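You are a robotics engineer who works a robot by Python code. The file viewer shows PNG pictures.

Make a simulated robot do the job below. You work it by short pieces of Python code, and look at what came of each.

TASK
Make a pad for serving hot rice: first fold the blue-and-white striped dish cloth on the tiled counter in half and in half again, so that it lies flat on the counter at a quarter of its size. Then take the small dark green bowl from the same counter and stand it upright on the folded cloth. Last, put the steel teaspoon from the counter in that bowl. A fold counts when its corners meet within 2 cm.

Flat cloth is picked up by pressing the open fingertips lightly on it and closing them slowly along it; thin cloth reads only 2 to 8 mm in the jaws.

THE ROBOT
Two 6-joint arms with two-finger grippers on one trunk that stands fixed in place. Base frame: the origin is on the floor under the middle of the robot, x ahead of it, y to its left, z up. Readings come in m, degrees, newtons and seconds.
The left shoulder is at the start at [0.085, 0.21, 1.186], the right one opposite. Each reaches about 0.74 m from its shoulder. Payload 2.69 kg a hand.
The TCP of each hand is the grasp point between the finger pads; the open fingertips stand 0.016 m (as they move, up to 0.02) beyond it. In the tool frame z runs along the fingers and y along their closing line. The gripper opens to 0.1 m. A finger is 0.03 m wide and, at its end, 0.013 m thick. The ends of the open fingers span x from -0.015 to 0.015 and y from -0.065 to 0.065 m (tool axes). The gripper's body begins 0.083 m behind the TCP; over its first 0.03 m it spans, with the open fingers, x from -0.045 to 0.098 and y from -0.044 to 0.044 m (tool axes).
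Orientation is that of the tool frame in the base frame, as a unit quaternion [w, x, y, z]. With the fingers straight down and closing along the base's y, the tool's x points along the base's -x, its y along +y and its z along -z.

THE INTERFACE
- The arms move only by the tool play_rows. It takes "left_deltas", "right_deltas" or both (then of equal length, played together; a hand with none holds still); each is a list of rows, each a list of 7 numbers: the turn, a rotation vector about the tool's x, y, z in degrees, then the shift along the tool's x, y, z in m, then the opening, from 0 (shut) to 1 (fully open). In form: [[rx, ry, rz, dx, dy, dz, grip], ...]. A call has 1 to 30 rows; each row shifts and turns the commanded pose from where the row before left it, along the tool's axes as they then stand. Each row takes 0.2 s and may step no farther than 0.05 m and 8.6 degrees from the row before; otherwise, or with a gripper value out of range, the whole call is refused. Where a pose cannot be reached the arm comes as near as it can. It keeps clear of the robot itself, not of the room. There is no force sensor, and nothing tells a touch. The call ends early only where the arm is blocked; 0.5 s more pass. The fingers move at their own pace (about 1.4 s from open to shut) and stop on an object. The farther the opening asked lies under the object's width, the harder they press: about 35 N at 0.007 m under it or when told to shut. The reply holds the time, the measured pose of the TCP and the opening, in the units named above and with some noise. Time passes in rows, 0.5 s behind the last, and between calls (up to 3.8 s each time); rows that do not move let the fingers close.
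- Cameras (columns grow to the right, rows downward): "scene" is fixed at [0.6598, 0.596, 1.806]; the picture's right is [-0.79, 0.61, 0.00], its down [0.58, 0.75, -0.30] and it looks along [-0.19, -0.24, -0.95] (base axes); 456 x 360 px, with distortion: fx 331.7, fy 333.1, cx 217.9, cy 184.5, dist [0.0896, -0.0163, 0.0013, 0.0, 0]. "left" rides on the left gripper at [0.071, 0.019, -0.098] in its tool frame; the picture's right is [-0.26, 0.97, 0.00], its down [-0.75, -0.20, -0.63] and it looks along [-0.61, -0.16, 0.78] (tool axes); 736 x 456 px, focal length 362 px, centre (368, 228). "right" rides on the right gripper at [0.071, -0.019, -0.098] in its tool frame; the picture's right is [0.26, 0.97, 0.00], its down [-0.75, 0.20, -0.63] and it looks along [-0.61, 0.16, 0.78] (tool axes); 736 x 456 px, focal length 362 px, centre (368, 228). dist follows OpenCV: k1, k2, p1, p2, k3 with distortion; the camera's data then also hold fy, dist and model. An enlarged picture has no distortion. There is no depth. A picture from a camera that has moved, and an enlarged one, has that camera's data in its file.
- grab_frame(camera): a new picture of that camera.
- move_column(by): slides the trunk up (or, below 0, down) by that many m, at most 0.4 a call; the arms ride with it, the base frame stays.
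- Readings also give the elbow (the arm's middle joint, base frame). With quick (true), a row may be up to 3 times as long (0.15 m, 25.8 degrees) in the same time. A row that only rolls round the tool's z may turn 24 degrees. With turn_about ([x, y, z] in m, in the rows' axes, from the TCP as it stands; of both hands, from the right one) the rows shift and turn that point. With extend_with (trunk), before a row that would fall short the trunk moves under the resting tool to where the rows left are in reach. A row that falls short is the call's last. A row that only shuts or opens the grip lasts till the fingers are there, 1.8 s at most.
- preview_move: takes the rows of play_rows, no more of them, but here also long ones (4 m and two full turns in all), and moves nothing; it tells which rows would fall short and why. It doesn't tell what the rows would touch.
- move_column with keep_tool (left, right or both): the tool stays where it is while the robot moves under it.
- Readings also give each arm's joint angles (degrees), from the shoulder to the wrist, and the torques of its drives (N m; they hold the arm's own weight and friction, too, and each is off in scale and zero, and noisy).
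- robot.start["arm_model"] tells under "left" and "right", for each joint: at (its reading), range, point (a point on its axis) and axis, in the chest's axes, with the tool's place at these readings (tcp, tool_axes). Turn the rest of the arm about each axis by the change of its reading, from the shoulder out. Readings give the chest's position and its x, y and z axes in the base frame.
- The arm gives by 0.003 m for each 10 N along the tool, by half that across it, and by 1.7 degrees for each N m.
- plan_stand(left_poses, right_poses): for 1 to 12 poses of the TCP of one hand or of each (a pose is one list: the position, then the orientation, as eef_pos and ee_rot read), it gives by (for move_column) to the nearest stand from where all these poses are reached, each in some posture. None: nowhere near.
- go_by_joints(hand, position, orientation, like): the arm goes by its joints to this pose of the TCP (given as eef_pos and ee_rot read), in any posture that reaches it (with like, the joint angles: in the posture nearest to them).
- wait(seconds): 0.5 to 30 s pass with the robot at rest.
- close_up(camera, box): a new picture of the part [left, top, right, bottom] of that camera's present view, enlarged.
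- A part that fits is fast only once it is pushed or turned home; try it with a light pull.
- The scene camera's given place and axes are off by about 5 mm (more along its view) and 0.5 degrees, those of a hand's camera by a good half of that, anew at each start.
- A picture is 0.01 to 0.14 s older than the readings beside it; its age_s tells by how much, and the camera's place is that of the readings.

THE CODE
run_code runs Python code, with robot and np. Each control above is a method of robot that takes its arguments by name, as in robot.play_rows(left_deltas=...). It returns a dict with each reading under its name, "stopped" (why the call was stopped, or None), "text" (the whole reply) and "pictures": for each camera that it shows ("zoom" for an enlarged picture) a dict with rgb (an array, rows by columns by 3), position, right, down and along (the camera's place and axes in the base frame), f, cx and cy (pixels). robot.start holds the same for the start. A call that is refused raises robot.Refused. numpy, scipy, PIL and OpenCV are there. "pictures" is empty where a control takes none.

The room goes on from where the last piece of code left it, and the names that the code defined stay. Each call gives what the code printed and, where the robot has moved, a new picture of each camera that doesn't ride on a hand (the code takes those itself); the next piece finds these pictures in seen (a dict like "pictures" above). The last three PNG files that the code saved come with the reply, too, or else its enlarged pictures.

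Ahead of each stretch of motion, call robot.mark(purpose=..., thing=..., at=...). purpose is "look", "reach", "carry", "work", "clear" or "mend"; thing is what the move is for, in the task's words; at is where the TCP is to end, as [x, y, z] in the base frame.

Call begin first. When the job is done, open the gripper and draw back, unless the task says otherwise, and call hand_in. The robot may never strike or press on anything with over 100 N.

Request:
begin()

```text
The code runs in /workdir/runs/start0.
time_s: 0.0
left_eef_pos: [0.1756, 0.2706, 1.1621]
left_ee_rot: [-0.001, 0.001, 1.0, 0.0]
left_finger_gap: 0.1
left_joint angles: [50.6, 100.1, 0.0, 137.7, -42.6, 109.7, -112.3]
left_joint torques: [3.88, 4.61, 0.26, -3.59, 0.82, 0.05, 0.01]
left_elbow: [0.131, 0.4827, 1.2697]
right_eef_pos: [0.494, 0.0859, 1.1625]
right_ee_rot: [-0.001, 0.001, 1.0, 0.0]
right_finger_gap: 0.1
right_joint angles: [110.7, -3.4, 0.0, 14.3, -154.1, 115.2, -147.3]
right_joint torques: [12.29, 5.65, -0.89, 4.19, 0.65, -0.01, 0.08]
right_elbow: [0.3285, -0.0721, 1.2901]
trunk travel left (down, up): [-0.737, 0.203]
chest position: [0.0003, -0.0004, 1.1792]
chest axes: [[1.0, -0.0002, -0.0001], [0.0002, 1.0, -0.0002], [0.0001, 0.0002, 1.0]]
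at 0 s; pictures: scene
```

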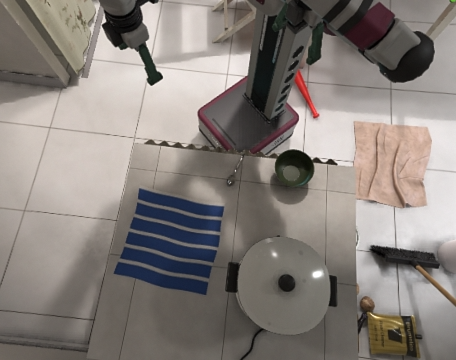

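```python
import json
print(robot.start.keys())
print(robot.start['text'])
print(json.dumps(robot.start['arm_model'],default=str))
from PIL import Image
for k,v in robot.start['pictures'].items():
    print(k,{a:b for a,b in v.items() if a!='rgb'})
r=robot.close_up(camera='scene',box=[100,130,370,343])
print(r['text'])
Image.fromarray(r['pictures']['zoom']['rgb']).save('z1.png')
for c in ['left','right']:
    r=robot.grab_frame(camera=c)
    print(r['text'])
    p=r['pictures'][c]
    print({a:b for a,b in p.items() if a!='rgb'})
    Image.fromarray(p['rgb']).save(c+'.png')
```

```text
dict_keys(['stopped', 'text', 'time_s', 'left_eef_pos', 'left_ee_rot', 'left_finger_gap', 'left_joint angles', 'left_joint torques', 'left_elbow', 'right_eef_pos', 'right_ee_rot', 'right_finger_gap', 'right_joint angles', 'right_joint torques', 'right_elbow', 'trunk travel left (down, up)', 'chest position', 'chest axes', 'pictures', 'arm_model'])
time_s: 0.0
left_eef_pos: [0.1756, 0.2706, 1.1621]
left_ee_rot: [-0.001, 0.001, 1.0, 0.0]
left_finger_gap: 0.1
left_joint angles: [50.6, 100.1, 0.0, 137.7, -42.6, 109.7, -112.3]
left_joint torques: [3.88, 4.61, 0.26, -3.59, 0.82, 0.05, 0.01]
left_elbow: [0.131, 0.4827, 1.2697]
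right_eef_pos: [0.494, 0.0859, 1.1625]
right_ee_rot: [-0.001, 0.001, 1.0, 0.0]
right_finger_gap: 0.1
right_joint angles: [110.7, -3.4, 0.0, 14.3, -154.1, 115.2, -147.3]
right_joint torques: [12.29, 5.65, -0.89, 4.19, 0.65, -0.01, 0.08]
right_elbow: [0.3285, -0.0721, 1.2901]
trunk travel left (down, up): [-0.737, 0.203]
chest position: [0.0003, -0.0004, 1.1792]
chest axes: [[1.0, -0.0002, -0.0001], [0.0002, 1.0, -0.0002], [0.0001, 0.0002, 1.0]]
{"left": {"at": [50.6, 100.08, 0.0, 137.67, -42.64, 109.72, -112.33], "range": [[-66.0, 170.0], [-23.0, 147.0], [0.0, 0.0], [2.0, 144.0], [-164.0, 164.0], [-115.0, 115.0], [-172.0, 172.0]], "point": [[0.0698, 0.1478, 0.0001], [0.0845, 0.21, 0.0067], [0.0928, 0.2938, 0.0256], [0.1295, 0.483, 0.0899], [0.171, 0.4307, 0.1342], [0.1755, 0.2697, 0.188], [0.1754, 0.2698, 0.133]], "axis": [[0.0, -0.9553, -0.2957], [0.6347, -0.2285, 0.7382], [0.0, 0.0, 0.0], [0.7669, 0.068, -0.6382], [-0.3567, 0.8718, -0.3357], [0.9256, 0.3786, -0.0002], [0.0009, -0.0016, 1.0]], "slides": [false, false, false, false, false, false, false], "tcp": [0.1753, 0.27, -0.017], "tool_axes": [[-1.0, 0.0014, 0.0009], [0.0014, 1.0, 0.0016], [-0.0009, 0.0016, -1.0]]}, "right": {"at": [110.66, -3.42, 0.0, 14.28, -154.09, 115.16, -147.27], "range": [[-66.0, 170.0], [-23.0, 147.0], [0.0, 0.0], [2.0, 144.0], [-164.0, 164.0], [-115.0, 115.0], [-172.0, 172.0]], "point": [[0.0698, -0.1482, 0.0], [0.0876, -0.2049, 0.0246], [0.1632, -0.1675, 0.0428], [0.3298, -0.0725, 0.1101], [0.4025, -0.0401, 0.1197], [0.4937, 0.086, 0.1879], [0.4937, 0.086, 0.1329]], "axis": [[0.0, -0.9554, 0.2953], [0.353, -0.2763, -0.8939], [0.0, 0.0, 0.0], [0.3294, -0.8576, 0.3951], [0.7616, 0.4886, 0.4257], [-0.5401, 0.8416, 0.0003], [0.0003, 0.0005, -1.0]], "slides": [false, false, false, false, false,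 false, false], "tcp": [0.4937, 0.0861, -0.0171], "tool_axes": [[-1.0, 0.0007, -0.0003], [0.0007, 1.0, 0.0005], [0.0003, 0.0005, -1.0]]}}
scene {'position': array([0.6598, 0.596 , 1.806 ]), 'right': array([-0.79  ,  0.6131,  0.    ]), 'down': array([ 0.5839,  0.7524, -0.3048]), 'along': array([-0.1869, -0.2408, -0.9524]), 'f': 331.7, 'cx': 217.9, 'cy': 184.5, 'fy': 333.1, 'dist': array([ 0.0896, -0.0163,  0.0013,  0.    ,  0.    ]), 'model': 'radial', 'age_s': 0.017}
right {'position': array([0.4223, 0.0675, 1.2594]), 'right': array([-2.572e-01,  9.664e-01, -8.000e-04]), 'down': array([0.7508, 0.2003, 0.6294]), 'along': array([ 0.6084,  0.1614, -0.7771]), 'f': 362.2, 'cx': 368.0, 'cy': 228.0, 'age_s': 0.029}
left {'position': array([0.1048, 0.2893, 1.2603]), 'right': array([0.2601, 0.9656, 0.0011]), 'down': array([ 0.7504, -0.2028,  0.6292]), 'along': array([ 0.6077, -0.1629, -0.7773]), 'f': 362.2, 'cx': 368.0, 'cy': 228.0, 'age_s': 0.04}
1.72 times; it has an f, cx and cy of its own
taken
{'position': array([0.1048, 0.2893, 1.2603]), 'right': array([0.2601, 0.9656, 0.0011]), 'down': array([ 0.7504, -0.2028,  0.6292]), 'along': array([ 0.6077, -0.1629, -0.7773]), 'f': 362.2, 'cx': 368.0, 'cy': 228.0, 'age_s': 0.04}
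taken
{'position': array([0.4223, 0.0675, 1.2594]), 'right': array([-2.572e-01,  9.664e-01, -8.000e-04]), 'down': array([0.7508, 0.2003, 0.6294]), 'along': array([ 0.6084,  0.1614, -0.7771]), 'f': 362.2, 'cx': 368.0, 'cy': 228.0, 'age_s': 0.029}
at 0 s; pictures: z1.png, left.png, right.png
```

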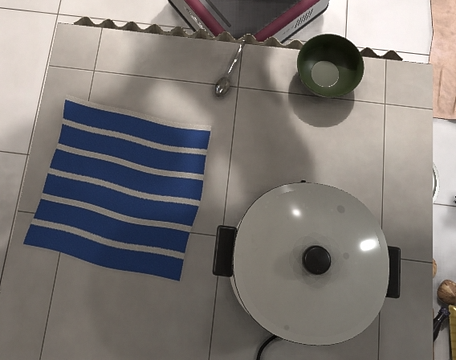

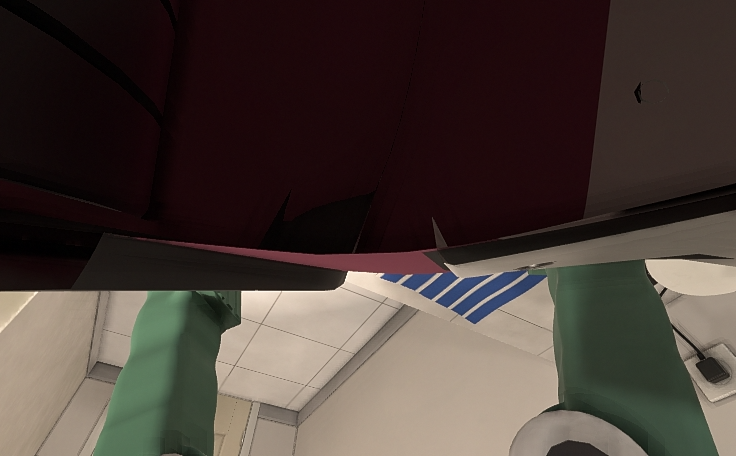

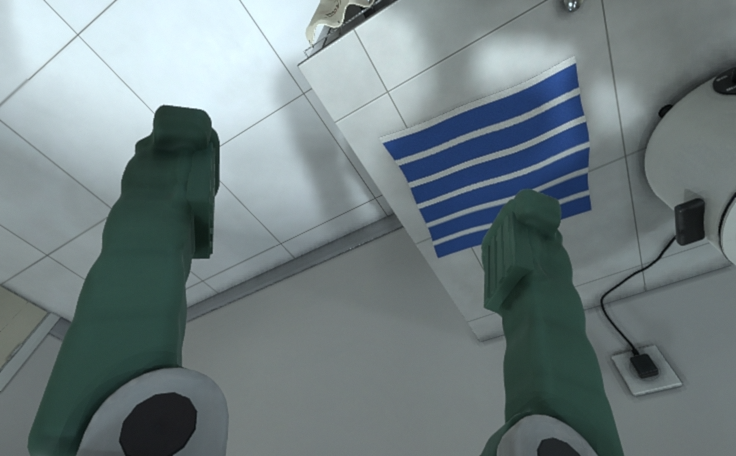

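```python
import cv2
from scipy.spatial.transform import Rotation as Rot
def ray(p,u,v):
    if 'dist' in p and p.get('dist') is not None and np.any(p['dist']):
        K=np.array([[p['f'],0,p['cx']],[0,p.get('fy',p['f']),p['cy']],[0,0,1]])
        x,y=cv2.undistortPoints(np.array([[[u,v]]],float),K,np.array(p['dist'],float))[0,0]
    else:
        x=(u-p['cx'])/p['f']; y=(v-p['cy'])/p.get('fy',p['f'])
    d=np.array(p['along'])+x*np.array(p['right'])+y*np.array(p['down'])
    return np.array(p['position']),d/np.linalg.norm(d)
def onz(p,u,v,z):
    o,d=ray(p,u,v); return o+d*(z-o[2])/d[2]
def proj(p,X):
    d=np.array(X)-p['position']
    x,y,z=d@p['right'],d@p['down'],d@p['along']
    x/=z;y/=z
    if 'dist' in p and p.get('dist') is not None:
        k1,k2,p1,p2,k3=p['dist']; r2=x*x+y*y; s=1+k1*r2+k2*r2*r2+k3*r2**3
        x,y=x*s+2*p1*x*y+p2*(r2+2*x*x), y*s+p1*(r2+2*y*y)+2*p2*x*y
    return np.array([p['cx']+p['f']*x,p['cy']+p.get('fy',p['f'])*y])
def tri(*obs):
    A=np.zeros((3,3));b=np.zeros(3);R=[]
    for p,u,v in obs:
        o,d=ray(p,u,v);M=np.eye(3)-np.outer(d,d);A+=M;b+=M@o;R.append((o,M))
    X=np.linalg.solve(A,b)
    return X,[round(float(np.linalg.norm(M@(X-o))),4) for o,M in R]
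def zoom(cam,box,name=None,up=1):
    p=robot.close_up(camera=cam,box=box)['pictures']['zoom']
    if name:
        im=Image.fromarray(p['rgb'])
        if up!=1: im=im.resize((im.width*up,im.height*up),Image.BICUBIC)
        im.save(name)
    return p
def grab(cam,name=None):
    p=robot.grab_frame(camera=cam)['pictures'][cam]
    if name: Image.fromarray(p['rgb']).save(name)
    return p
np.set_printoptions(precision=4,suppress=True)
zs=zoom('scene',[100,175,252,305],'zs.png',2)
zr=zoom('right',[350,40,640,270],'zr.png')
zb=zoom('scene',[215,125,325,205],'zb.png',2)
for z in (zs,zr,zb): print(z['rgb'].shape,{a:b for a,b in z.items() if a!='rgb'})
S0=robot.start['pictures']['scene']; R0=grab('right'); L0=grab('left')
```

```text
(360, 456, 3) {'position': array([0.6598, 0.596 , 1.806 ]), 'right': array([-0.79  ,  0.6131,  0.    ]), 'down': array([ 0.5839,  0.7524, -0.3048]), 'along': array([-0.1869, -0.2408, -0.9524]), 'f': 933.1, 'cx': 344.1, 'cy': 26.4, 'age_s': 0.017}
(456, 736, 3) {'position': array([0.4223, 0.0675, 1.2594]), 'right': array([-0.2572,  0.9664, -0.0008]), 'down': array([0.7508, 0.2003, 0.6294]), 'along': array([ 0.6084,  0.1614, -0.7771]), 'f': 718.1, 'cx': 116.2, 'cy': 372.7, 'age_s': 0.029}
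(360, 456, 3) {'position': array([0.6598, 0.596 , 1.806 ]), 'right': array([-0.79  ,  0.6131,  0.    ]), 'down': array([ 0.5839,  0.7524, -0.3048]), 'along': array([-0.1869, -0.2408, -0.9524]), 'f': 1386.5, 'cx': 12.1, 'cy': 260.7, 'age_s': 0.017}
at 0 s; pictures: zs.png, zr.png, zb.png
```

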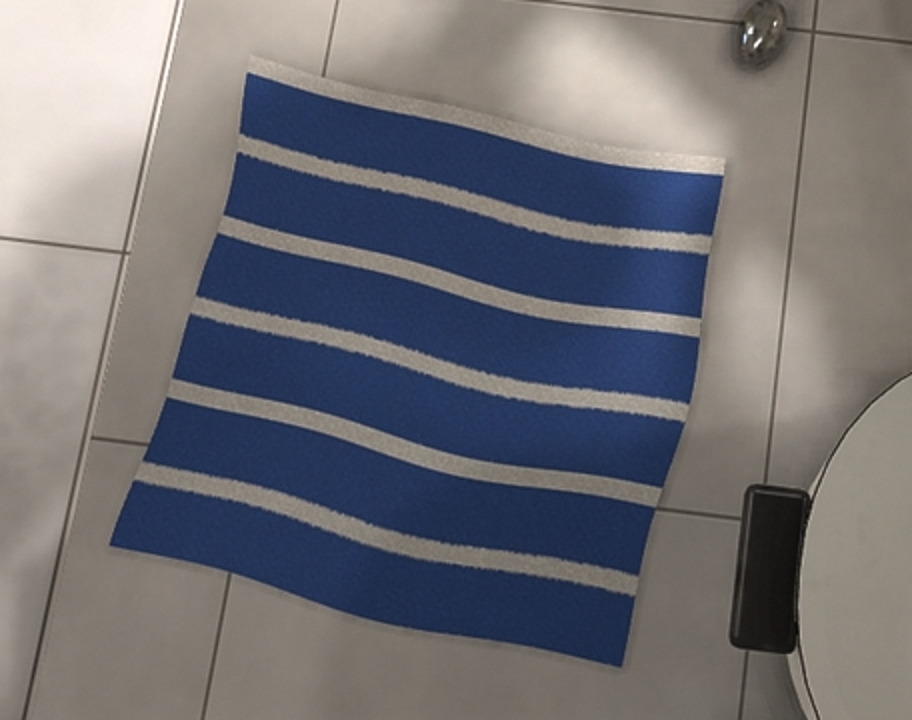

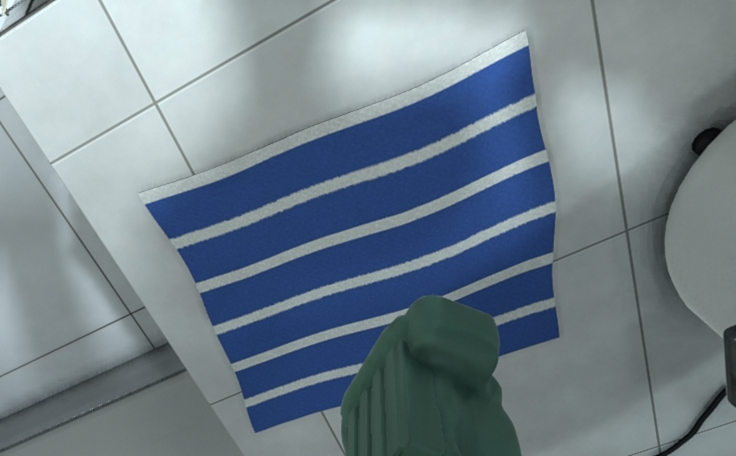

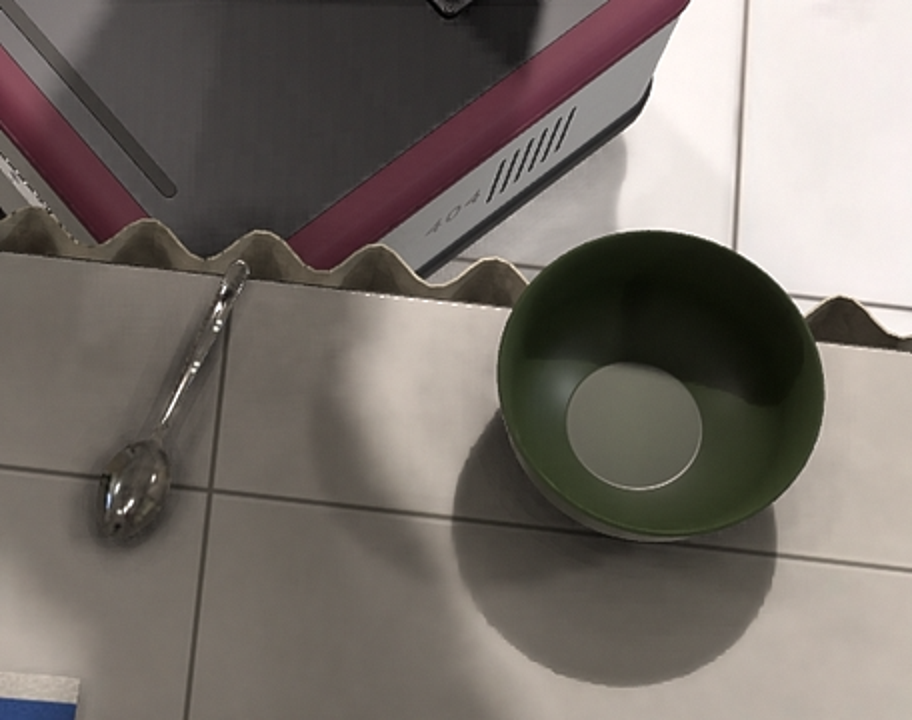

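```python
def u2(u,v): return ((u+.5)/2-.5,(v+.5)/2-.5)
pairs={'A':((250,56),(138,193)),'B':((725,158),(526,31)),'C':((623,667),(559,337)),'D':((110,545),(254,432)),
 'tileB':((765.5,519),None),'tile_lA':((325,77),(192.5,174)),'tile r':((657,509.5),(555,260))}
for k,(a,b) in pairs.items():
    if b is None: continue
    print(k,*tri((zs,*u2(*a)),(zr,*b)))
# left cam
zl=zoom('left',[370,250,560,345],'zl.png')
zs2=zoom('scene',[90,120,250,246],'zs2.png',2)
zr2=zoom('right',[280,0,620,210],'zr2.png')
```

```text
A [0.662  0.1521 0.71  ] [0.0034, 0.0034]
B [0.4719 0.3838 0.7103] [0.0039, 0.0039]
C [0.6985 0.5782 0.7089] [0.0049, 0.0049]
D [0.8886 0.3455 0.7094] [0.0049, 0.0049]
tile_lA [0.6342 0.1907 0.709 ] [0.0047, 0.0047]
tile r [0.6296 0.5227 0.7072] [0.003, 0.003]
at 0 s; pictures: zl.png, zs2.png, zr2.png
```

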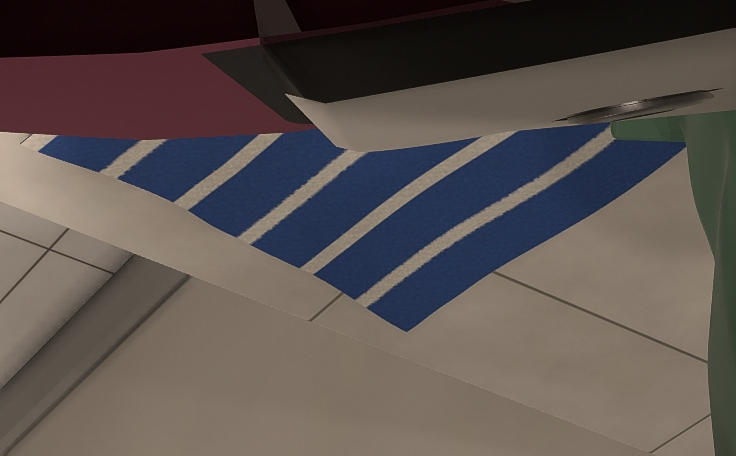

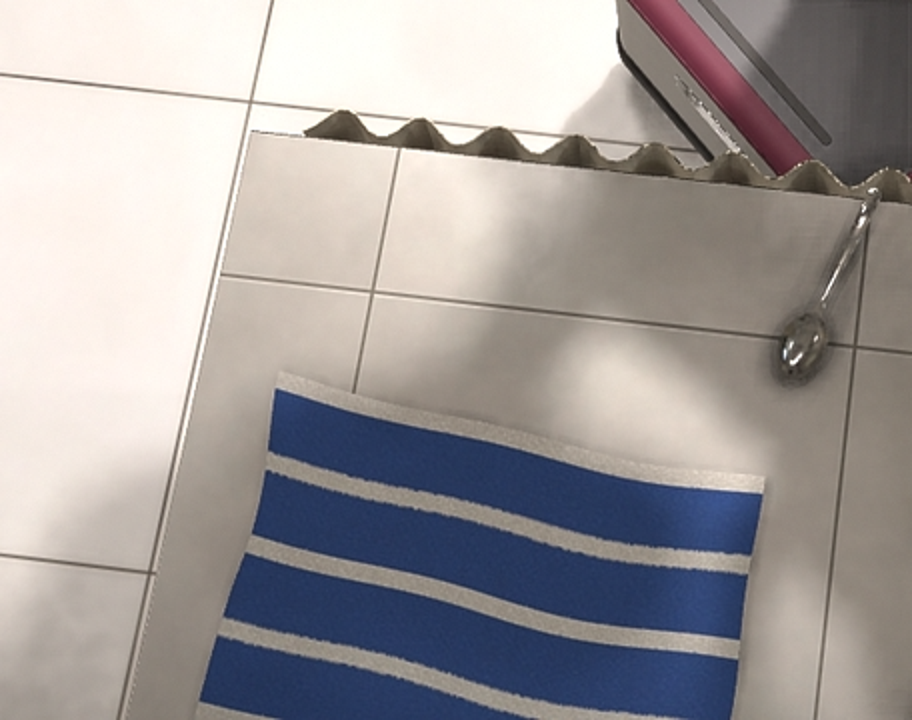

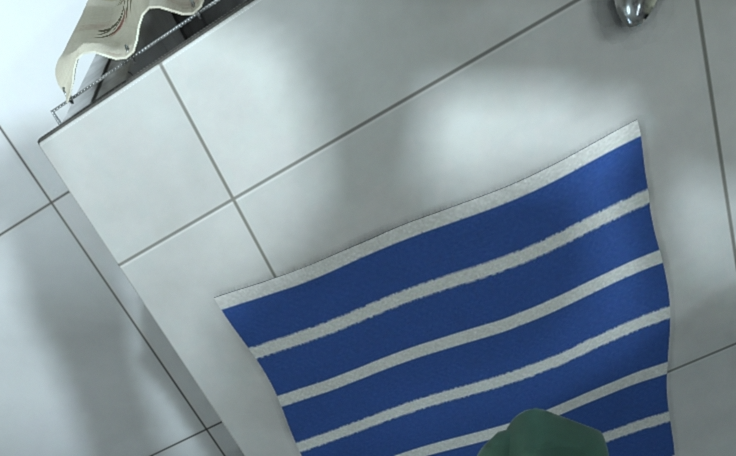

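```python
print('corner',*tri((zs2,*u2(252,131)),(zr2,39,141)))
print('tile',*tri((zs2,*u2(373,292)),(zr2,233,198)))
print('tile',*tri((zs2,*u2(399,149)),(zr2,162,65)))
print('tile',*tri((zs2,*u2(221,274)),(zr2,119,264)))
print('D left-scene',*tri((zs,*u2(110,545)),(zl,407,331)))
print('D left-right',*tri((zr,254,432),(zl,407,331)))
print('A left-scene',*tri((zs,*u2(246,72)),(zl,38,151)))
print('A left-right',*tri((zr,145,205),(zl,38,151)))
print('t left-scene',*tri((zs,*u2(231,575)),(zl,494,272)))
print('t left-right',*tri((zr,322,412),(zl,494,272)))
Z=0.708
for n,(u,v) in dict(c1=(134,143),c2=(355,167),c3=(88,359),c4=(356,359),spb=(231,183),sph=(243,154),bowl=(291,176),cook=(284,285)).items():
    print(n,onz(S0,u,v,Z))
for n,(u,v) in dict(A=(250,56),B=(725,158),C=(623,667),D=(110,545)).items(): print(n,onz(zs,*u2(u,v),Z))
print('cook top', [onz(S0,u,v,0.9) for u,v in [(284,285),(237,285),(331,285),(228,277)]])
```

```text
corner [0.5863 0.0095 0.7092] [0.0028, 0.0028]
tile [0.5883 0.1445 0.7085] [0.0036, 0.0036]
tile [0.5211 0.0774 0.7108] [0.0031, 0.0031]
tile [0.6548 0.078  0.7101] [0.0034, 0.0034]
D left-scene [0.8824 0.3508 0.7229] [0.0011, 0.0011]
D left-right [0.8994 0.3484 0.7074] [0.0045, 0.0045]
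A left-scene [0.6671 0.1651 0.7197] [0.0003, 0.0003]
A left-right [0.6755 0.1608 0.7097] [0.0024, 0.0024]
t left-scene [0.8378 0.4061 0.7225] [0.0011, 0.0011]
t left-right [0.8538 0.4054 0.7074] [0.0039, 0.0039]
c1 [0.5869 0.0101 0.708 ]
c2 [0.0277 0.5607 0.708 ]
c3 [1.0642 0.5045 0.708 ]
c4 [0.452  0.9788 0.708 ]
spb [0.405 0.342 0.708]
sph [0.3035 0.2833 0.708 ]
bowl [0.2238 0.4502 0.708 ]
cook [0.4825 0.7056 0.708 ]
A [0.6594 0.1537 0.708 ]
B [0.4678 0.3846 0.708 ]
C [0.6941 0.5804 0.708 ]
D [0.8851 0.3486 0.708 ]
cook top [array([0.5135, 0.6864, 0.9   ]), array([0.6099, 0.6126, 0.9   ]), array([0.4177, 0.7588, 0.9   ]), array([0.6162, 0.5829, 0.9   ])]
at 0 s; pictures: none, as the robot has not moved
```

```python
import time
O=np.array([0.586,0.010,0]); Ts=np.array([-1,1,0])/2**.5; Nd=np.array([1,1,0])/2**.5
def W(s,d,z): return O+s*Ts+d*Nd+np.array([0,0,z])
def SD(X): X=np.array(X,float); return np.array([(X-O)@Ts,(X-O)@Nd,X[2]])
def projN(p,X):
    d=X-p['position']; x,y,z=d@p['right'],d@p['down'],d@p['along']
    z=np.where(z>1e-3,z,1e-3); x=x/z;y=y/z
    if 'dist' in p and p.get('dist') is not None:
        k1,k2,p1,p2,k3=p['dist']; r2=x*x+y*y; s=1+k1*r2+k2*r2*r2+k3*r2**3
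        x,y=x*s+2*p1*x*y+p2*(r2+2*x*x), y*s+p1*(r2+2*y*y)+2*p2*x*y
    return p['cx']+p['f']*x,p['cy']+p.get('fy',p['f'])*y
def rect(p,z,s0=-0.05,s1=0.45,d0=-0.05,d1=0.53,k=1500,grid=True,name=None):
    # picture: s to the right, d downward (like the scene camera)
    ss=s0+np.arange(int((s1-s0)*k))/k; dd=d0+np.arange(int((d1-d0)*k))/k
    S,D=np.meshgrid(ss,dd)
    X=O+S[...,None]*Ts+D[...,None]*Nd+np.array([0,0,z])
    u,v=projN(p,X)
    im=cv2.remap(p['rgb'],u.astype(np.float32),v.astype(np.float32),cv2.INTER_CUBIC)
    if grid:
        ov=im.copy()
        for s in np.arange(np.ceil(s0*20-1e-6)/20,s1,0.05):
            x=int(round((s-s0)*k)); cv2.line(ov,(x,0),(x,im.shape[0]),(255,255,0),1); cv2.putText(im,'%.2f'%s,(x+2,12),0,0.4,(255,0,0),1)
        for d in np.arange(np.ceil(d0*20-1e-6)/20,d1,0.05):
            y=int(round((d-d0)*k)); cv2.line(ov,(0,y),(im.shape[1],y),(255,255,0),1); cv2.putText(im,'%.2f'%d,(2,y-2),0,0.4,(255,0,0),1)
        im=cv2.addWeighted(im,0.75,ov,0.25,0)
    if name: Image.fromarray(im).save(name)
    return im
zs3=zoom('scene',[90,130,280,310]); 
a=rect(zs3,0.708); b=rect(R0,0.708)
Image.fromarray(np.hstack([a,b])).save('r.png')
AM=robot.start['arm_model']
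IDX=[0,1,3,4,5,6]
def fk(hand,q,chest_z,full=False):
    m=AM[hand]; R=np.eye(3); t=np.zeros(3); pts=[]
    for i in range(7):
        ax=np.array(m['axis'][i]); p=np.array(m['point'][i])
        pts.append(R@p+t)
        if i==2: continue
        Ri=Rot.from_rotvec(ax/np.linalg.norm(ax)*np.radians(q[i]-m['at'][i])).as_matrix()
        t=R@(p-Ri@p)+t; R=R@Ri
    c=np.array([0.0003,-0.0004,chest_z])
    P=R@np.array(m['tcp'])+t+c; M=R@np.array(m['tool_axes']).T
    return (P,M,np.array(pts)+c) if full else (P,M)
from scipy.optimize import least_squares
def ik(hand,P,M,chest_z,q0):
    rg=np.array(AM[hand]['range'])[IDX]
    def f(x):
        q=np.zeros(7);q[IDX]=x
        p,m=fk(hand,q,chest_z)
        return np.r_[p-P,0.2*Rot.from_matrix(m@M.T).as_rotvec()]
    x0=np.clip(np.array(q0,float)[IDX],rg[:,0]+1e-3,rg[:,1]-1e-3)
    r=least_squares(f,x0,bounds=(rg[:,0],rg[:,1]),x_scale=50,max_nfev=60)
    q=np.zeros(7);q[IDX]=r.x
    return q,np.linalg.norm(r.fun)
for h in ['left','right']:
    q=np.array(AM[h]['at']); print(fk(h,q,1.1792,True))
    best=[]
    for q4 in [2,5,10,15,20,30,45]:
        q[3]=q4; pts=fk(h,q,1.1792,True)[2]; best.append(np.linalg.norm(pts[5]-pts[1]))
    print(np.array(best))
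```

```text
(array([0.1756, 0.2696, 1.1622]), array([[-1.    ,  0.0014, -0.0009],
       [ 0.0014,  1.    ,  0.0016],
       [ 0.0009,  0.0016, -1.    ]]), array([[0.0701, 0.1474, 1.1793],
       [0.0848, 0.2096, 1.1859],
       [0.0931, 0.2934, 1.2048],
       [0.1298, 0.4826, 1.2691],
       [0.1713, 0.4303, 1.3134],
       [0.1758, 0.2693, 1.3672],
       [0.1757, 0.2694, 1.3122]]))
[0.5261 0.5261 0.5251 0.5232 0.5203 0.5117 0.4915]
(array([0.494 , 0.0857, 1.1621]), array([[-1.    ,  0.0007,  0.0003],
       [ 0.0007,  1.    ,  0.0005],
       [-0.0003,  0.0005, -1.    ]]), array([[ 0.0701, -0.1486,  1.1792],
       [ 0.0879, -0.2053,  1.2038],
       [ 0.1635, -0.1679,  1.222 ],
       [ 0.3301, -0.0729,  1.2893],
       [ 0.4028, -0.0405,  1.2989],
       [ 0.494 ,  0.0856,  1.3671],
       [ 0.494 ,  0.0856,  1.3121]]))
[0.5265 0.5268 0.5266 0.5253 0.5231 0.5157 0.4974]
at 0 s; pictures: r.png
```

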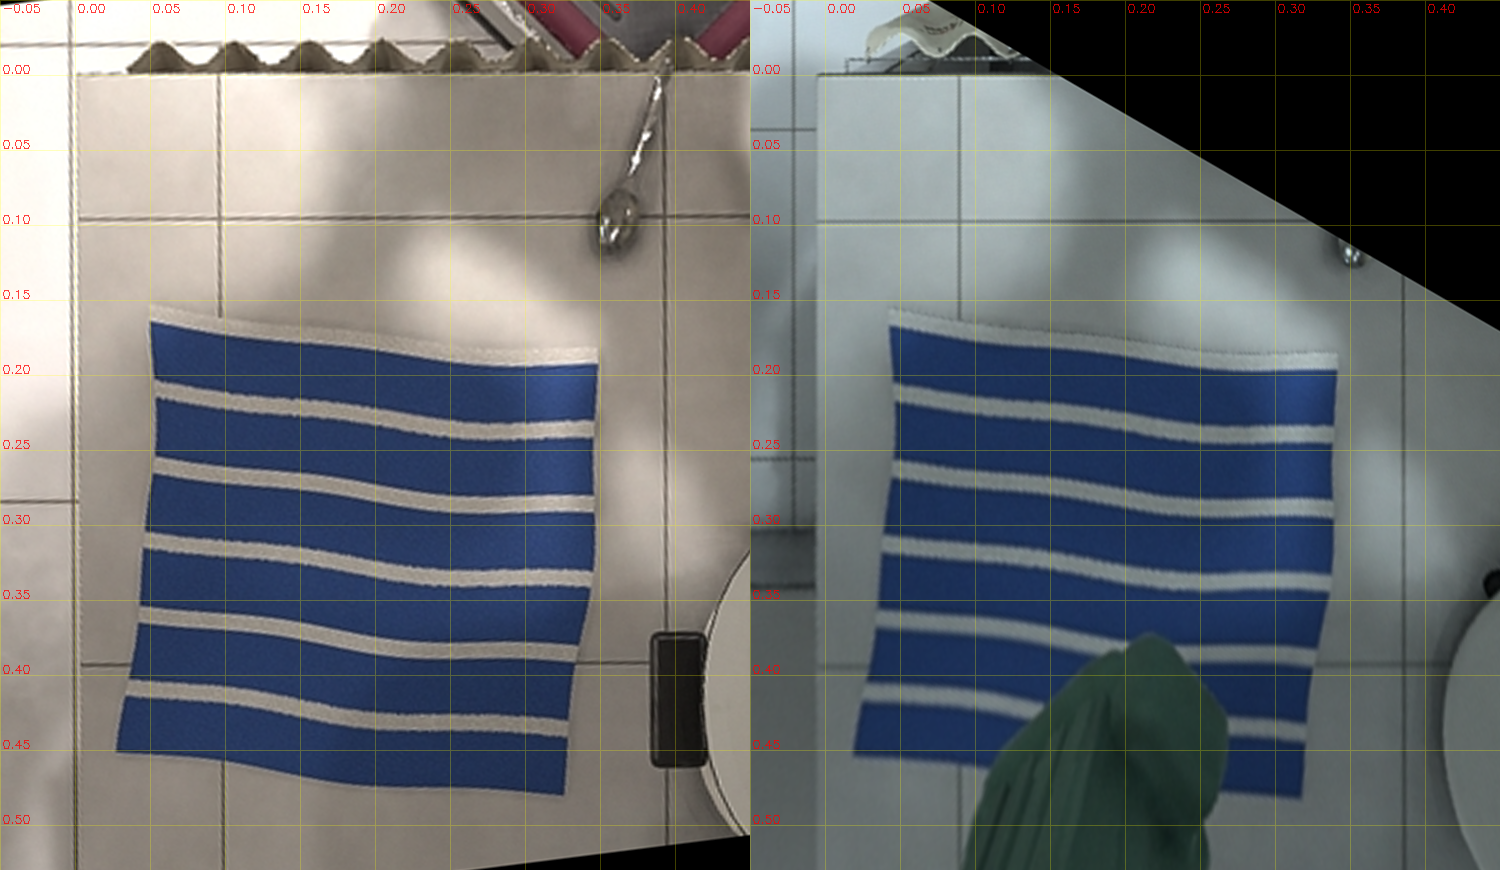

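```python
z1=zoom('right',[375,85,498,161],'a.png',2)
z2=zoom('right',[480,48,603,124],'b.png',2)
def edge_prof(p,s0,s1):
    k=5000
    im=rect(p,0.708,s0,s1,0.14,0.215,k,grid=False).astype(float)
    bl=(im[...,0]/(im[...,2]+1))
    out=[]
    for j in range(im.shape[1]):
        c=bl[:,j]; i=np.argmax(c<0.62)
        out.append((s0+j/k,0.14+(i-1+(c[i-1]-0.62)/(c[i-1]-c[i]+1e-9))/k))
    return np.array(out)
e1=edge_prof(z1,0.05,0.19); e2=edge_prof(z2,0.19,0.335)
import matplotlib; matplotlib.use('Agg'); import matplotlib.pyplot as plt
e=np.vstack([e1,e2]); plt.figure(figsize=(14,6)); plt.plot(e[:,0],e[:,1]-0.1*e[:,0],'.',ms=2); plt.grid(); plt.savefig('c.png'); plt.close()
```

```text
Traceback (most recent call last):
  File "code6", line 13, in <module>
    import matplotlib; matplotlib.use('Agg'); import matplotlib.pyplot as plt
    ^^^^^^^^^^^^^^^^^
ModuleNotFoundError: No module named 'matplotlib'
at 0 s; pictures: a.png, b.png
```

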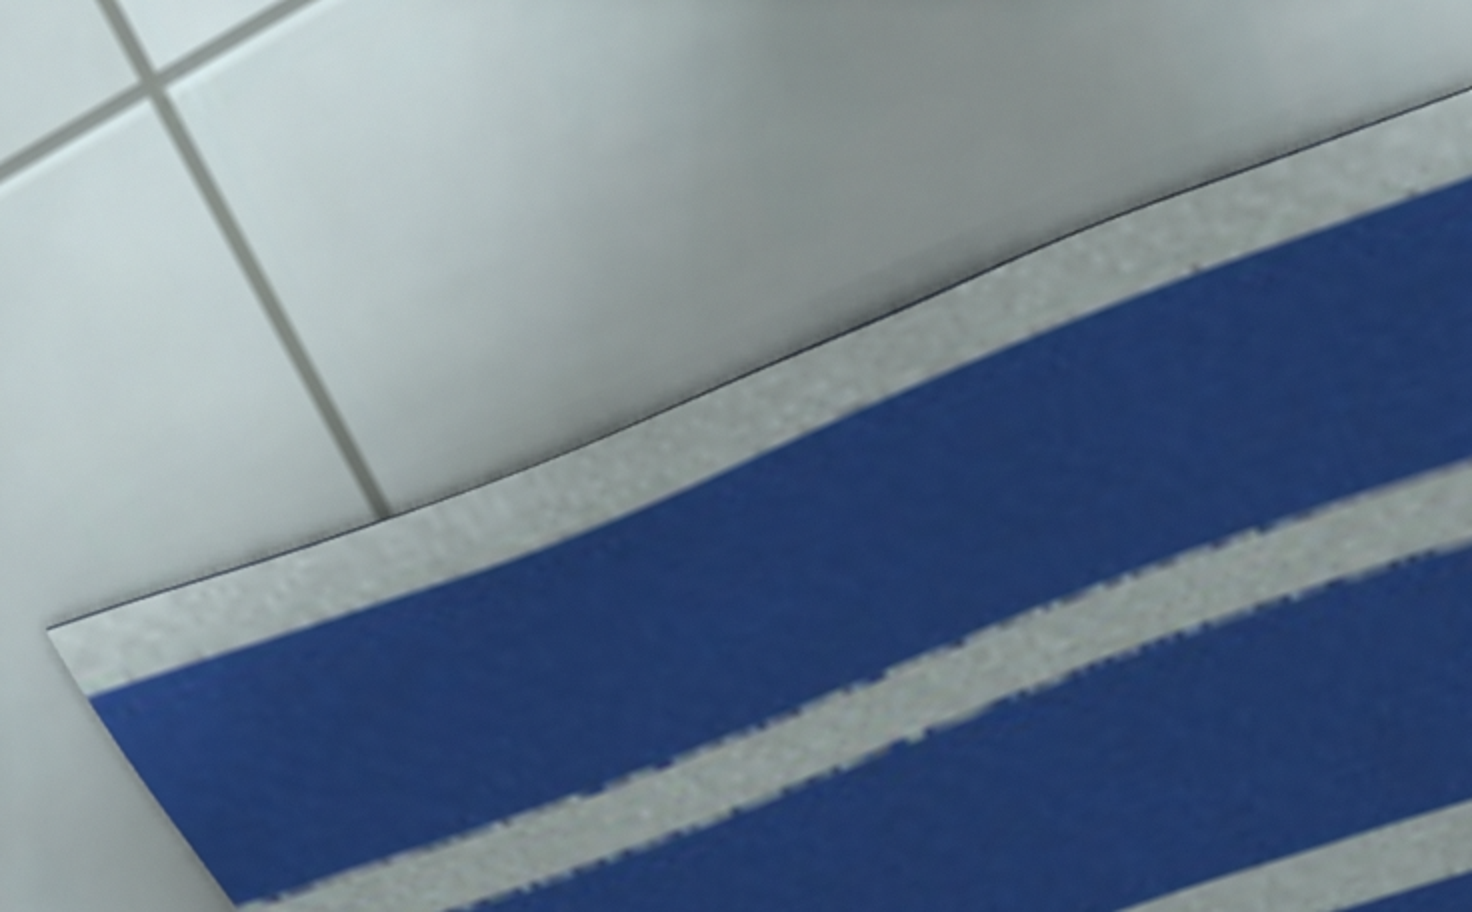

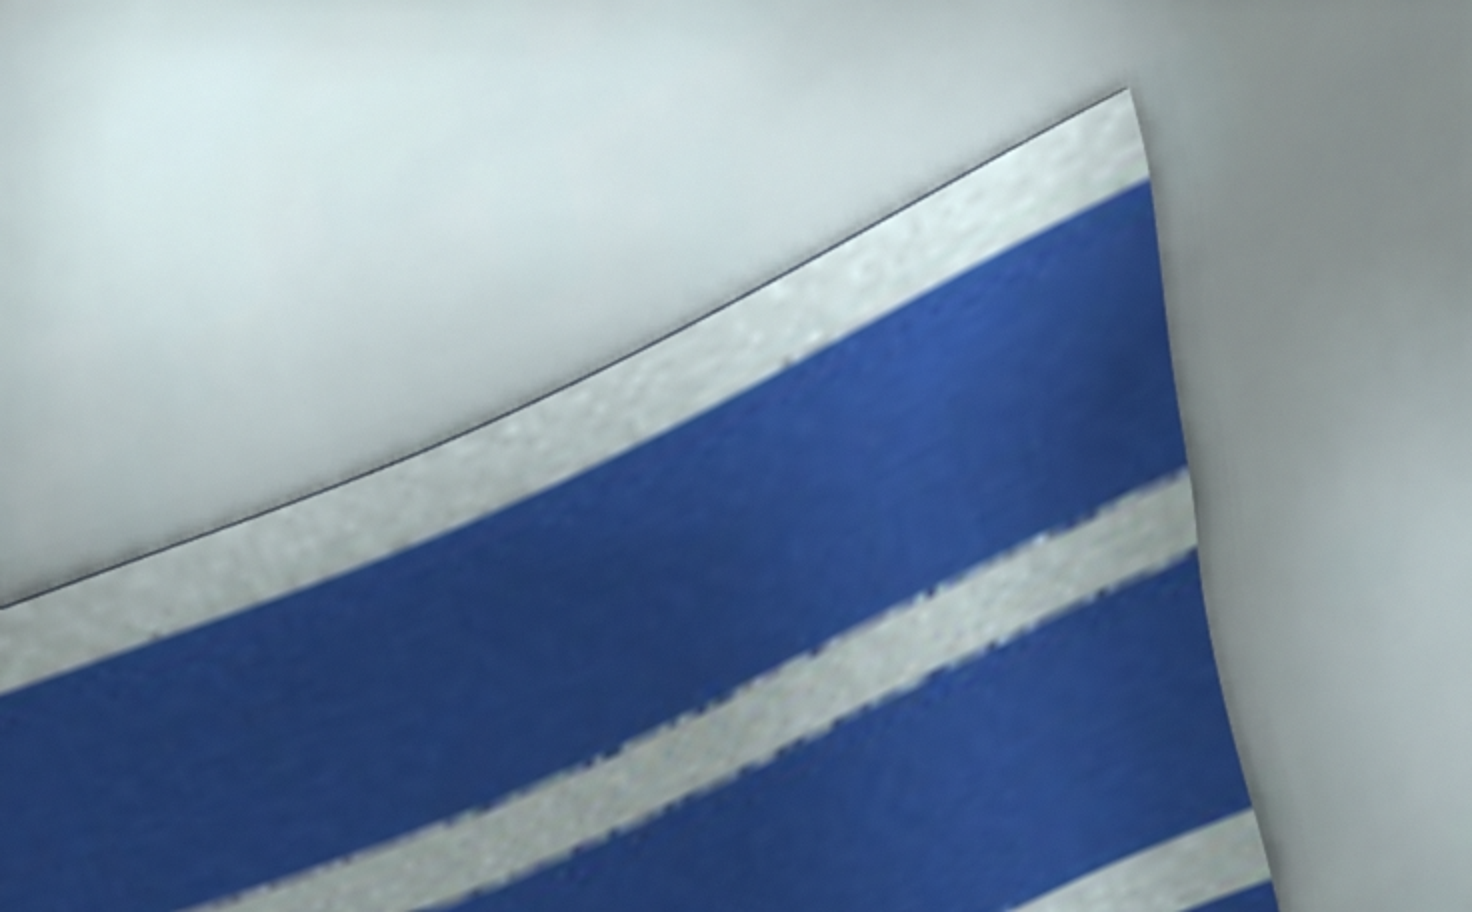

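```python
e=np.vstack([e1,e2]); y=e[:,1]-0.1*e[:,0]
im=np.full((600,1500,3),255,np.uint8)
for s,v in zip(e[:,0],y): cv2.circle(im,(int((s-0.04)*5000),int(300+(v-np.median(y))*60000)),1,(0,0,0),-1)
Image.fromarray(im).save('c.png')
def toolM(az,tilt,roll=0.0):
    # fingers lean by tilt from straight down toward azimuth az (base deg); camera on the far/upper side; roll about the fingers
    M=np.array([[1,0,0],[0,-1,0],[0,0,-1]],float)
    M=Rot.from_euler('y',-tilt,degrees=True).as_matrix()@M
    M=Rot.from_euler('z',az,degrees=True).as_matrix()@M
    return M@Rot.from_euler('z',roll,degrees=True).as_matrix()
def quat(M):
    x,y,z,w=Rot.from_matrix(M).as_quat(); return [w,x,y,z]
def qM(q): return Rot.from_quat([q[1],q[2],q[3],q[0]]).as_matrix()
print(toolM(0,30))
for h,pts in [('right',[(0.07,0.17),(0.05,0.04),(0.31,0.04),(0.18,0.04),(0.18,0.1),(0.2,0.18)]),('left',[(0.32,0.2),(0.2,0.19),(0.31,0.04),(0.05,0.04),(0.31,0.3),(0.18,0.3),(0.05,0.3),(0.05,0.17)])]:
    sh=np.array([0.087,0.207*(1 if h=='left' else -1)])
    for s,d in pts:
        P=W(s,d,0.725); v=P[:2]-sh; az=np.degrees(np.arctan2(v[1],v[0]))
        res=None
        for tilt in range(0,70,5):
            M=toolM(az,tilt); cz=(P-0.205*M[:,2])[2]-0.01
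            q,err=ik(h,P,M,cz,[100,10,0,30,-150 if h=='right' else -30,60,0])
            if err>1e-3:
                q,err=ik(h,P,M,cz,[100,10,0,30,0,-60,0])
            if err<1e-3: res=(tilt,round(cz,3),q.round(0));break
        print(h,s,d,P,round(np.linalg.norm(v),3),round(az),res)
```

```text
Traceback (most recent call last):
  File "code7", line 3, in <module>
    for s,v in zip(e[:,0],y): cv2.circle(im,(int((s-0.04)*5000),int(300+(v-np.median(y))*60000)),1,(0,0,0),-1)
                              ~~~~~~~~~~^^^^^^^^^^^^^^^^^^^^^^^^^^^^^^^^^^^^^^^^^^^^^^^^^^^^^^^^^^^^^^^^^^^^^^
cv2.error: OpenCV(4.12.0) :-1: error: (-5:Bad argument) in function 'circle'
> Overload resolution failed:
>  - Can't parse 'center'. Sequence item with index 1 has a wrong type
>  - Can't parse 'center'. Sequence item with index 1 has a wrong type
at 0 s; pictures: none, as the robot has not moved
```

```python
im=np.full((600,1500,3),255,np.uint8)
for s,v in zip(e[:,0],y): cv2.circle(im,(int((s-0.04)*5000),int(np.clip(300+(v-np.median(y))*60000,0,599))),1,(0,0,0),-1)
Image.fromarray(im).save('c.png')
def toolM(az,tilt,roll=0.0):
    # fingers lean by tilt from straight down toward azimuth az (base deg); camera on the far/upper side; roll about the fingers
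    M=np.array([[1,0,0],[0,-1,0],[0,0,-1]],float)
    M=Rot.from_euler('y',-tilt,degrees=True).as_matrix()@M
    M=Rot.from_euler('z',az,degrees=True).as_matrix()@M
    return M@Rot.from_euler('z',roll,degrees=True).as_matrix()
def quat(M):
    x,y,z,w=Rot.from_matrix(M).as_quat(); return [float(w),float(x),float(y),float(z)]
def qM(q): return Rot.from_quat([q[1],q[2],q[3],q[0]]).as_matrix()
print(toolM(0,30))
for h,pts in [('right',[(0.07,0.17),(0.05,0.04),(0.31,0.04),(0.18,0.04),(0.18,0.1),(0.2,0.18)]),('left',[(0.32,0.2),(0.2,0.19),(0.31,0.04),(0.05,0.04),(0.31,0.3),(0.18,0.3),(0.05,0.3),(0.05,0.17)])]:
    sh=np.array([0.087,0.207*(1 if h=='left' else -1)])
    for s,d in pts:
        P=W(s,d,0.725); v=P[:2]-sh; az=np.degrees(np.arctan2(v[1],v[0]))
        res=None
        for tilt in range(0,70,5):
            M=toolM(az,tilt); cz=(P-0.205*M[:,2])[2]-0.01
            q,err=ik(h,P,M,cz,[100,10,0,30,-150 if h=='right' else -30,60,0])
            if err>1e-3:
                q,err=ik(h,P,M,cz,[100,10,0,30,0,-60,0])
            if err<1e-3: res=(tilt,round(cz,3),q.round(0));break
        print(h,s,d,P,round(np.linalg.norm(v),3),round(az),res)
```

```text
[[ 0.866  0.     0.5  ]
 [ 0.    -1.     0.   ]
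 [ 0.5    0.    -0.866]]
right 0.07 0.17 [0.6567 0.1797 0.725 ] 0.689 34 (50, np.float64(0.847), array([  96.,  -22.,    0.,   10.,    8.,  -44., -169.]))
right 0.05 0.04 [0.5789 0.0736 0.725 ] 0.566 30 None
right 0.31 0.04 [0.3951 0.2575 0.725 ] 0.557 56 None
right 0.18 0.04 [0.487  0.1656 0.725 ] 0.547 43 (5, np.float64(0.919), array([  95.,  -18.,    0.,   11., -163.,   90.,   -4.]))
right 0.18 0.1 [0.5294 0.208  0.725 ] 0.607 43 None
right 0.2 0.18 [0.5719 0.2787 0.725 ] 0.686 45 (50, np.float64(0.847), array([  97.,  -20.,    0.,    7., -156.,   42.,   -7.]))
left 0.32 0.2 [0.5011 0.3777 0.725 ] 0.448 22 (10, np.float64(0.917), array([  42.,   52.,    0.,   79., -134.,  114.,   24.]))
left 0.2 0.19 [0.5789 0.2858 0.725 ] 0.498 9 (0, np.float64(0.92), array([  64.,   33.,    0.,   45., -155.,  112.,    4.]))
left 0.31 0.04 [0.3951 0.2575 0.725 ] 0.312 9 None
left 0.05 0.04 [0.5789 0.0736 0.725 ] 0.51 -15 None
left 0.31 0.3 [0.5789 0.4413 0.725 ] 0.545 25 (5, np.float64(0.919), array([  72.,   47.,    0.,   14., -156.,   92.,   -3.]))
left 0.18 0.3 [0.6709 0.3494 0.725 ] 0.601 14 (20, np.float64(0.908), array([  76.,   24.,    0.,   25.,   16.,  -82., -170.]))
left 0.05 0.3 [0.7628 0.2575 0.725 ] 0.678 4 (45, np.float64(0.86), array([  83.,   15.,    0.,   14.,   10.,  -51., -169.]))
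left 0.05 0.17 [0.6709 0.1656 0.725 ] 0.585 -4 (15, np.float64(0.913), array([  83.,    7.,    0.,   20.,   14.,  -85., -171.]))
at 0 s; pictures: c.png
```

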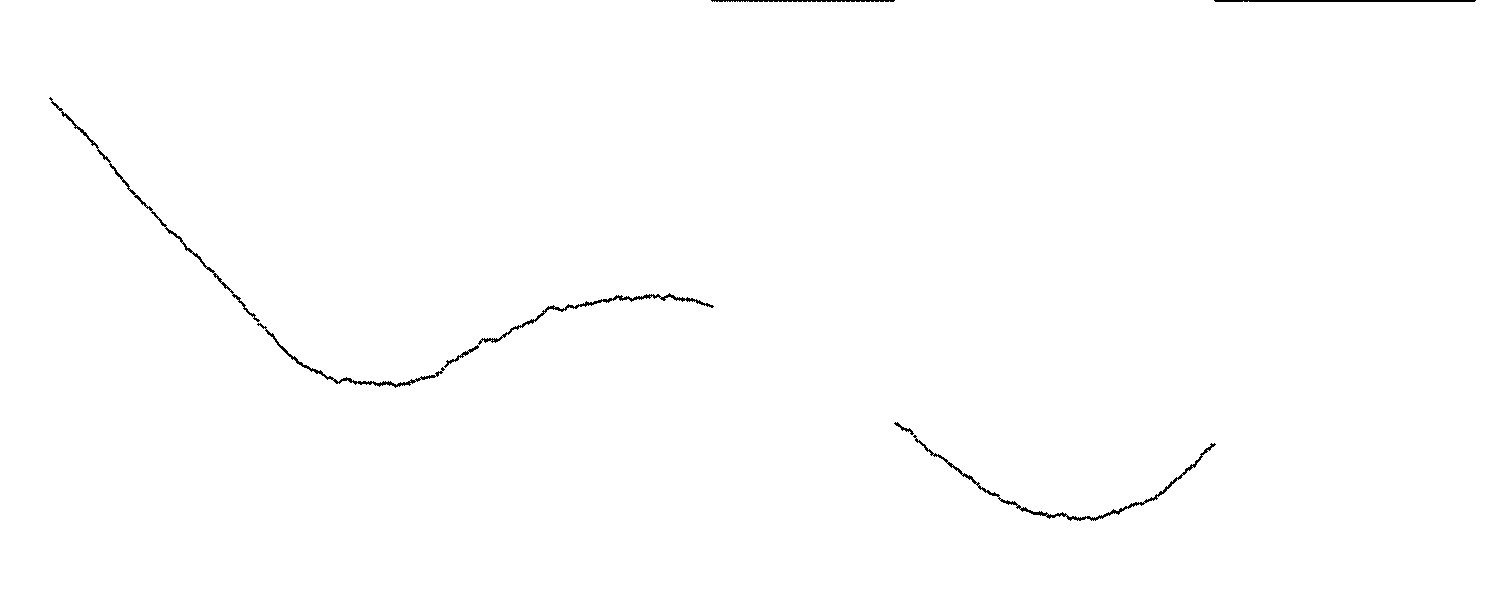

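```python
def Rax(a,deg):
    a=np.array(a,float);a/=np.linalg.norm(a); t=np.radians(deg)
    K=np.array([[0,-a[2],a[1]],[a[2],0,-a[0]],[-a[1],a[0],0]])
    return np.eye(3)+np.sin(t)*K+(1-np.cos(t))*K@K
def arm3(hand,q1,q2,q4):
    m=AM[hand];R=np.eye(3);t=np.zeros(3)
    for i,qq in ((0,q1),(1,q2),(3,q4)):
        p=np.array(m['point'][i])
        if i==3: el=R@p+t
        Ri=Rax(m['axis'][i],qq-m['at'][i]); t=R@(p-Ri@p)+t; R=R@Ri
    return R@np.array(m['point'][5])+t,R,el
def iks(hand,P,M,cz,seed=(80,20,50)):
    m=AM[hand]; Wc=P-0.205*M[:,2]-np.array([0.0003,-0.0004,cz])
    x=np.array(seed,float)
    for it in range(40):
        w=arm3(hand,*x)[0]; e=Wc-w
        if np.linalg.norm(e)<1e-5: break
        J=np.array([(arm3(hand,*(x+0.01*np.eye(3)[k]))[0]-w)/0.01 for k in range(3)]).T
        dx=np.linalg.solve(J.T@J+1e-9*np.eye(3),J.T@e); dx*=min(1,25/np.abs(dx).max())
        x+=dx; x[2]=np.clip(x[2],6,170)
    w,R,el=arm3(hand,*x); err=np.linalg.norm(Wc-w)
    G=R.T@M@np.array(m['tool_axes'])   # = R5 R6 R7
    a5,a6,a7=[np.array(m['axis'][i])/np.linalg.norm(m['axis'][i]) for i in (4,5,6)]
    v=G@a7; sols=[]
    A_=a5@(a7-a6*(a6@a7)); B_=a5@np.cross(a6,a7); C_=a5@v-(a5@a6)*(a6@a7)
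    ph=np.arctan2(B_,A_); ac=np.arccos(np.clip(C_/np.hypot(A_,B_),-1,1))
    def ang(a,u,v):
        u=u-a*(a@u);v=v-a*(a@v); return np.degrees(np.arctan2(a@np.cross(u,v),u@v))
    wr=lambda a:(a+180)%360-180
    for sg in (1,-1):
        d6=np.degrees(ph+sg*ac); R6=Rax(a6,d6); d5=ang(a5,R6@a7,v); R7=(Rax(a5,d5)@R6).T@G; d7=ang(a7,a6,R7@a6)
        sols.append(np.array([x[0],x[1],0,x[2],wr(m['at'][4]+d5),wr(m['at'][5]+d6),wr(m['at'][6]+d7)]))
    sols.sort(key=lambda q:-q[5])
    return sols,err,el+np.array([0,0,cz])
def margin(hand,q):
    rg=np.array(AM[hand]['range'])[IDX]; x=q[IDX]
    return min((x-rg[:,0]).min(),(rg[:,1]-x).min())
def show(hand,P,M,cz,tag=''):
    s,err,el=iks(hand,P,M,cz)
    print(tag,hand,'cz %.2f err %.3f'%(cz,err),' | '.join('%s m%.0f'%(q[IDX].round(0).astype(int),margin(hand,q)) for q in s),'elbow',SD(el).round(2))
def tcp_for_tip(C,M,L=0.018):
    # C: point where the lowest corner of the fingertips is to be (midway between the fingers)
    sx=-np.sign(M[2,0]) if abs(M[2,0])>1e-3 else 0
    return C-M@np.array([0.015*sx,0,L])
for tilt in (50,55,60):
    M=toolM(40,tilt); P=tcp_for_tip(W(0.195,0.187,0.706),M)
    for cz in (0.80,0.84,0.88,0.92): show('right',P,M,cz,'R1 t%d'%tilt)
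for tilt in (55,45):
    M=toolM(40,tilt); P=tcp_for_tip(W(0.195,0.04,0.706),M)
    for cz in (0.84,0.88,0.92,1.0): show('right',P,M,cz,'R2 t%d'%tilt)
for tilt in (25,30,35,45):
    M=toolM(40,tilt); P=tcp_for_tip(W(0.18,0.295,0.706),M)
    for cz in (0.84,0.88,0.92,1.0): show('left',P,M,cz,'L1 t%d'%tilt)
```

```text
R1 t50 right cz 0.80 err 0.115 [ 121  -18    6 -153   59    8] m4 | [ 121  -18    6   27  -59 -172] m0 elbow [ 0.21 -0.23  0.92]
R1 t50 right cz 0.84 err 0.007 [  93  -22   17 -167   48    3] m-3 | [  93  -22   17   13  -48 -177] m-5 elbow [ 0.17 -0.22  0.84]
R1 t50 right cz 0.88 err 0.009 [  87  -23   16 -171   43    3] m-7 | [  87  -23   16    9  -43 -177] m-5 elbow [ 0.17 -0.22  0.86]
R1 t50 right cz 0.92 err 0.013 [  82  -25   15 -175   38    3] m-11 | [  82  -25   15    5  -38 -177] m-5 elbow [ 0.18 -0.22  0.88]
R1 t55 right cz 0.80 err 0.000 [  92  -21   26 -169   51    5] m-5 | [  92  -21   26   11  -51 -175] m-3 elbow [ 0.17 -0.22  0.8 ]
R1 t55 right cz 0.84 err 0.000 [  86  -23   26 -173   46    4] m-9 | [  86  -23   26    7  -46 -176] m-4 elbow [ 0.17 -0.22  0.81]
R1 t55 right cz 0.88 err 0.000 [  82  -24   22 -175   40    3] m-11 | [  82  -24   22    5  -40 -177] m-5 elbow [ 0.17 -0.22  0.84]
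R1 t55 right cz 0.92 err 0.002 [  86  -25    6 -171   27    2] m-7 | [  86  -25    6    9  -27 -178] m-6 elbow [ 0.18 -0.22  0.89]
R1 t60 right cz 0.80 err 0.000 [  82  -23   37 -175   50    4] m-11 | [  82  -23   37    5  -50 -176] m-4 elbow [ 0.17 -0.22  0.76]
R1 t60 right cz 0.84 err 0.000 [  77  -25   36 -178   45    3] m-14 | [  77  -25   36    2  -45 -177] m-5 elbow [ 0.17 -0.23  0.78]
R1 t60 right cz 0.88 err 0.000 [ 72 -26  33 179  39   2] m-15 | [  72  -26   33   -1  -39 -178] m-6 elbow [ 0.18 -0.23  0.8 ]
R1 t60 right cz 0.92 err 0.000 [ 71 -27  26 178  30   1] m-14 | [  71  -27   26   -2  -30 -178] m-6 elbow [ 0.18 -0.24  0.83]
R2 t55 right cz 0.84 err 0.000 [ 35 -45  95 163  78 -26] m-22 | [ 35 -45  95 -17 -78 154] m-22 elbow [ 0.28 -0.29  0.68]
R2 t55 right cz 0.88 err 0.000 [ 23 -50  93 161  68 -35] m-27 | [ 23 -50  93 -19 -68 145] m-27 elbow [ 0.31 -0.31  0.72]
R2 t55 right cz 0.92 err 0.000 [ 14 -52  91 163  60 -42] m-29 | [ 14 -52  91 -17 -60 138] m-29 elbow [ 0.33 -0.32  0.75]
R2 t55 right cz 1.00 err 0.000 [  7 -46  82 171  47 -47] m-23 | [  7 -46  82  -9 -47 133] m-23 elbow [ 0.32 -0.34  0.81]
R2 t45 right cz 0.84 err 0.000 [ 51 -35  87 168  91 -12] m-12 | [ 51 -35  87 -12 -91 168] m-12 elbow [ 0.22 -0.27  0.69]
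R2 t45 right cz 0.88 err 0.000 [ 41 -39  86 164  83 -19] m-16 | [ 41 -39  86 -16 -83 161] m-16 elbow [ 0.25 -0.28  0.72]
R2 t45 right cz 0.92 err 0.000 [ 32 -42  84 161  75 -24] m-19 | [ 32 -42  84 -19 -75 156] m-19 elbow [ 0.27 -0.3   0.74]
R2 t45 right cz 1.00 err 0.000 [ 20 -42  78 162  60 -29] m-19 | [ 20 -42  78 -18 -60 151] m-19 elbow [ 0.29 -0.32  0.8 ]
L1 t25 left cz 0.84 err 0.019 [  88   24    6 -177   75   36] m-13 | [  88   24    6    3  -75 -144] m4 elbow [0.31 0.01 0.88]
L1 t25 left cz 0.88 err 0.000 [  79   22   12 -177   73   37] m-13 | [  79   22   12    3  -73 -143] m10 elbow [0.31 0.01 0.88]
L1 t25 left cz 0.92 err 0.000 [  76   21   12 -177   69   39] m-13 | [  76   21   12    3  -69 -141] m10 elbow [0.31 0.01 0.9 ]
L1 t25 left cz 1.00 err 0.037 [  74   18    6 -179   61   41] m-15 | [  74   18    6    1  -61 -139] m4 elbow [0.31 0.   0.96]
L1 t30 left cz 0.84 err 0.000 [  75   23   30 -180   83   39] m-16 | [  75   23   30    0  -83 -141] m28 elbow [0.32 0.02 0.82]
L1 t30 left cz 0.88 err 0.000 [ 70  21  32 180  80  40] m-16 | [  70   21   32    0  -80 -140] m30 elbow [0.32 0.01 0.83]
L1 t30 left cz 0.92 err 0.000 [ 67  20  31 179  75  41] m-15 | [  67   20   31   -1  -75 -139] m29 elbow [0.33 0.01 0.85]
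L1 t30 left cz 1.00 err 0.000 [ 63  17  20 176  61  45] m-12 | [  63   17   20   -4  -61 -135] m18 elbow [ 0.32 -0.    0.91]
L1 t35 left cz 0.84 err 0.000 [ 70  21  42 177  85  40] m-13 | [  70   21   42   -3  -85 -140] m30 elbow [0.32 0.01 0.79]
L1 t35 left cz 0.88 err 0.000 [ 65  20  42 176  81  42] m-12 | [  65   20   42   -4  -81 -138] m34 elbow [0.33 0.01 0.8 ]
L1 t35 left cz 0.92 err 0.000 [ 61  18  41 174  77  43] m-10 | [  61   18   41   -6  -77 -137] m35 elbow [0.33 0.   0.82]
L1 t35 left cz 1.00 err 0.000 [ 57  15  32 171  64  47] m-7 | [  57   15   32   -9  -64 -133] m30 elbow [ 0.34 -0.01  0.88]
L1 t45 left cz 0.84 err 0.000 [ 62  18  57 168  85  42] m-4 | [  62   18   57  -12  -85 -138] m30 elbow [0.33 0.   0.74]
L1 t45 left cz 0.88 err 0.000 [ 58  16  56 166  81  44] m-2 | [  58   16   56  -14  -81 -136] m34 elbow [ 0.34 -0.01  0.76]
L1 t45 left cz 0.92 err 0.000 [ 54  15  55 164  75  46] m-0 | [  54   15   55  -16  -75 -134] m38 elbow [ 0.34 -0.01  0.78]
L1 t45 left cz 1.00 err 0.000 [ 49  12  46 160  63  52] m4 | [  49   12   46  -20  -63 -128] m35 elbow [ 0.35 -0.03  0.84]
at 0 s; pictures: none, as the robot has not moved
```

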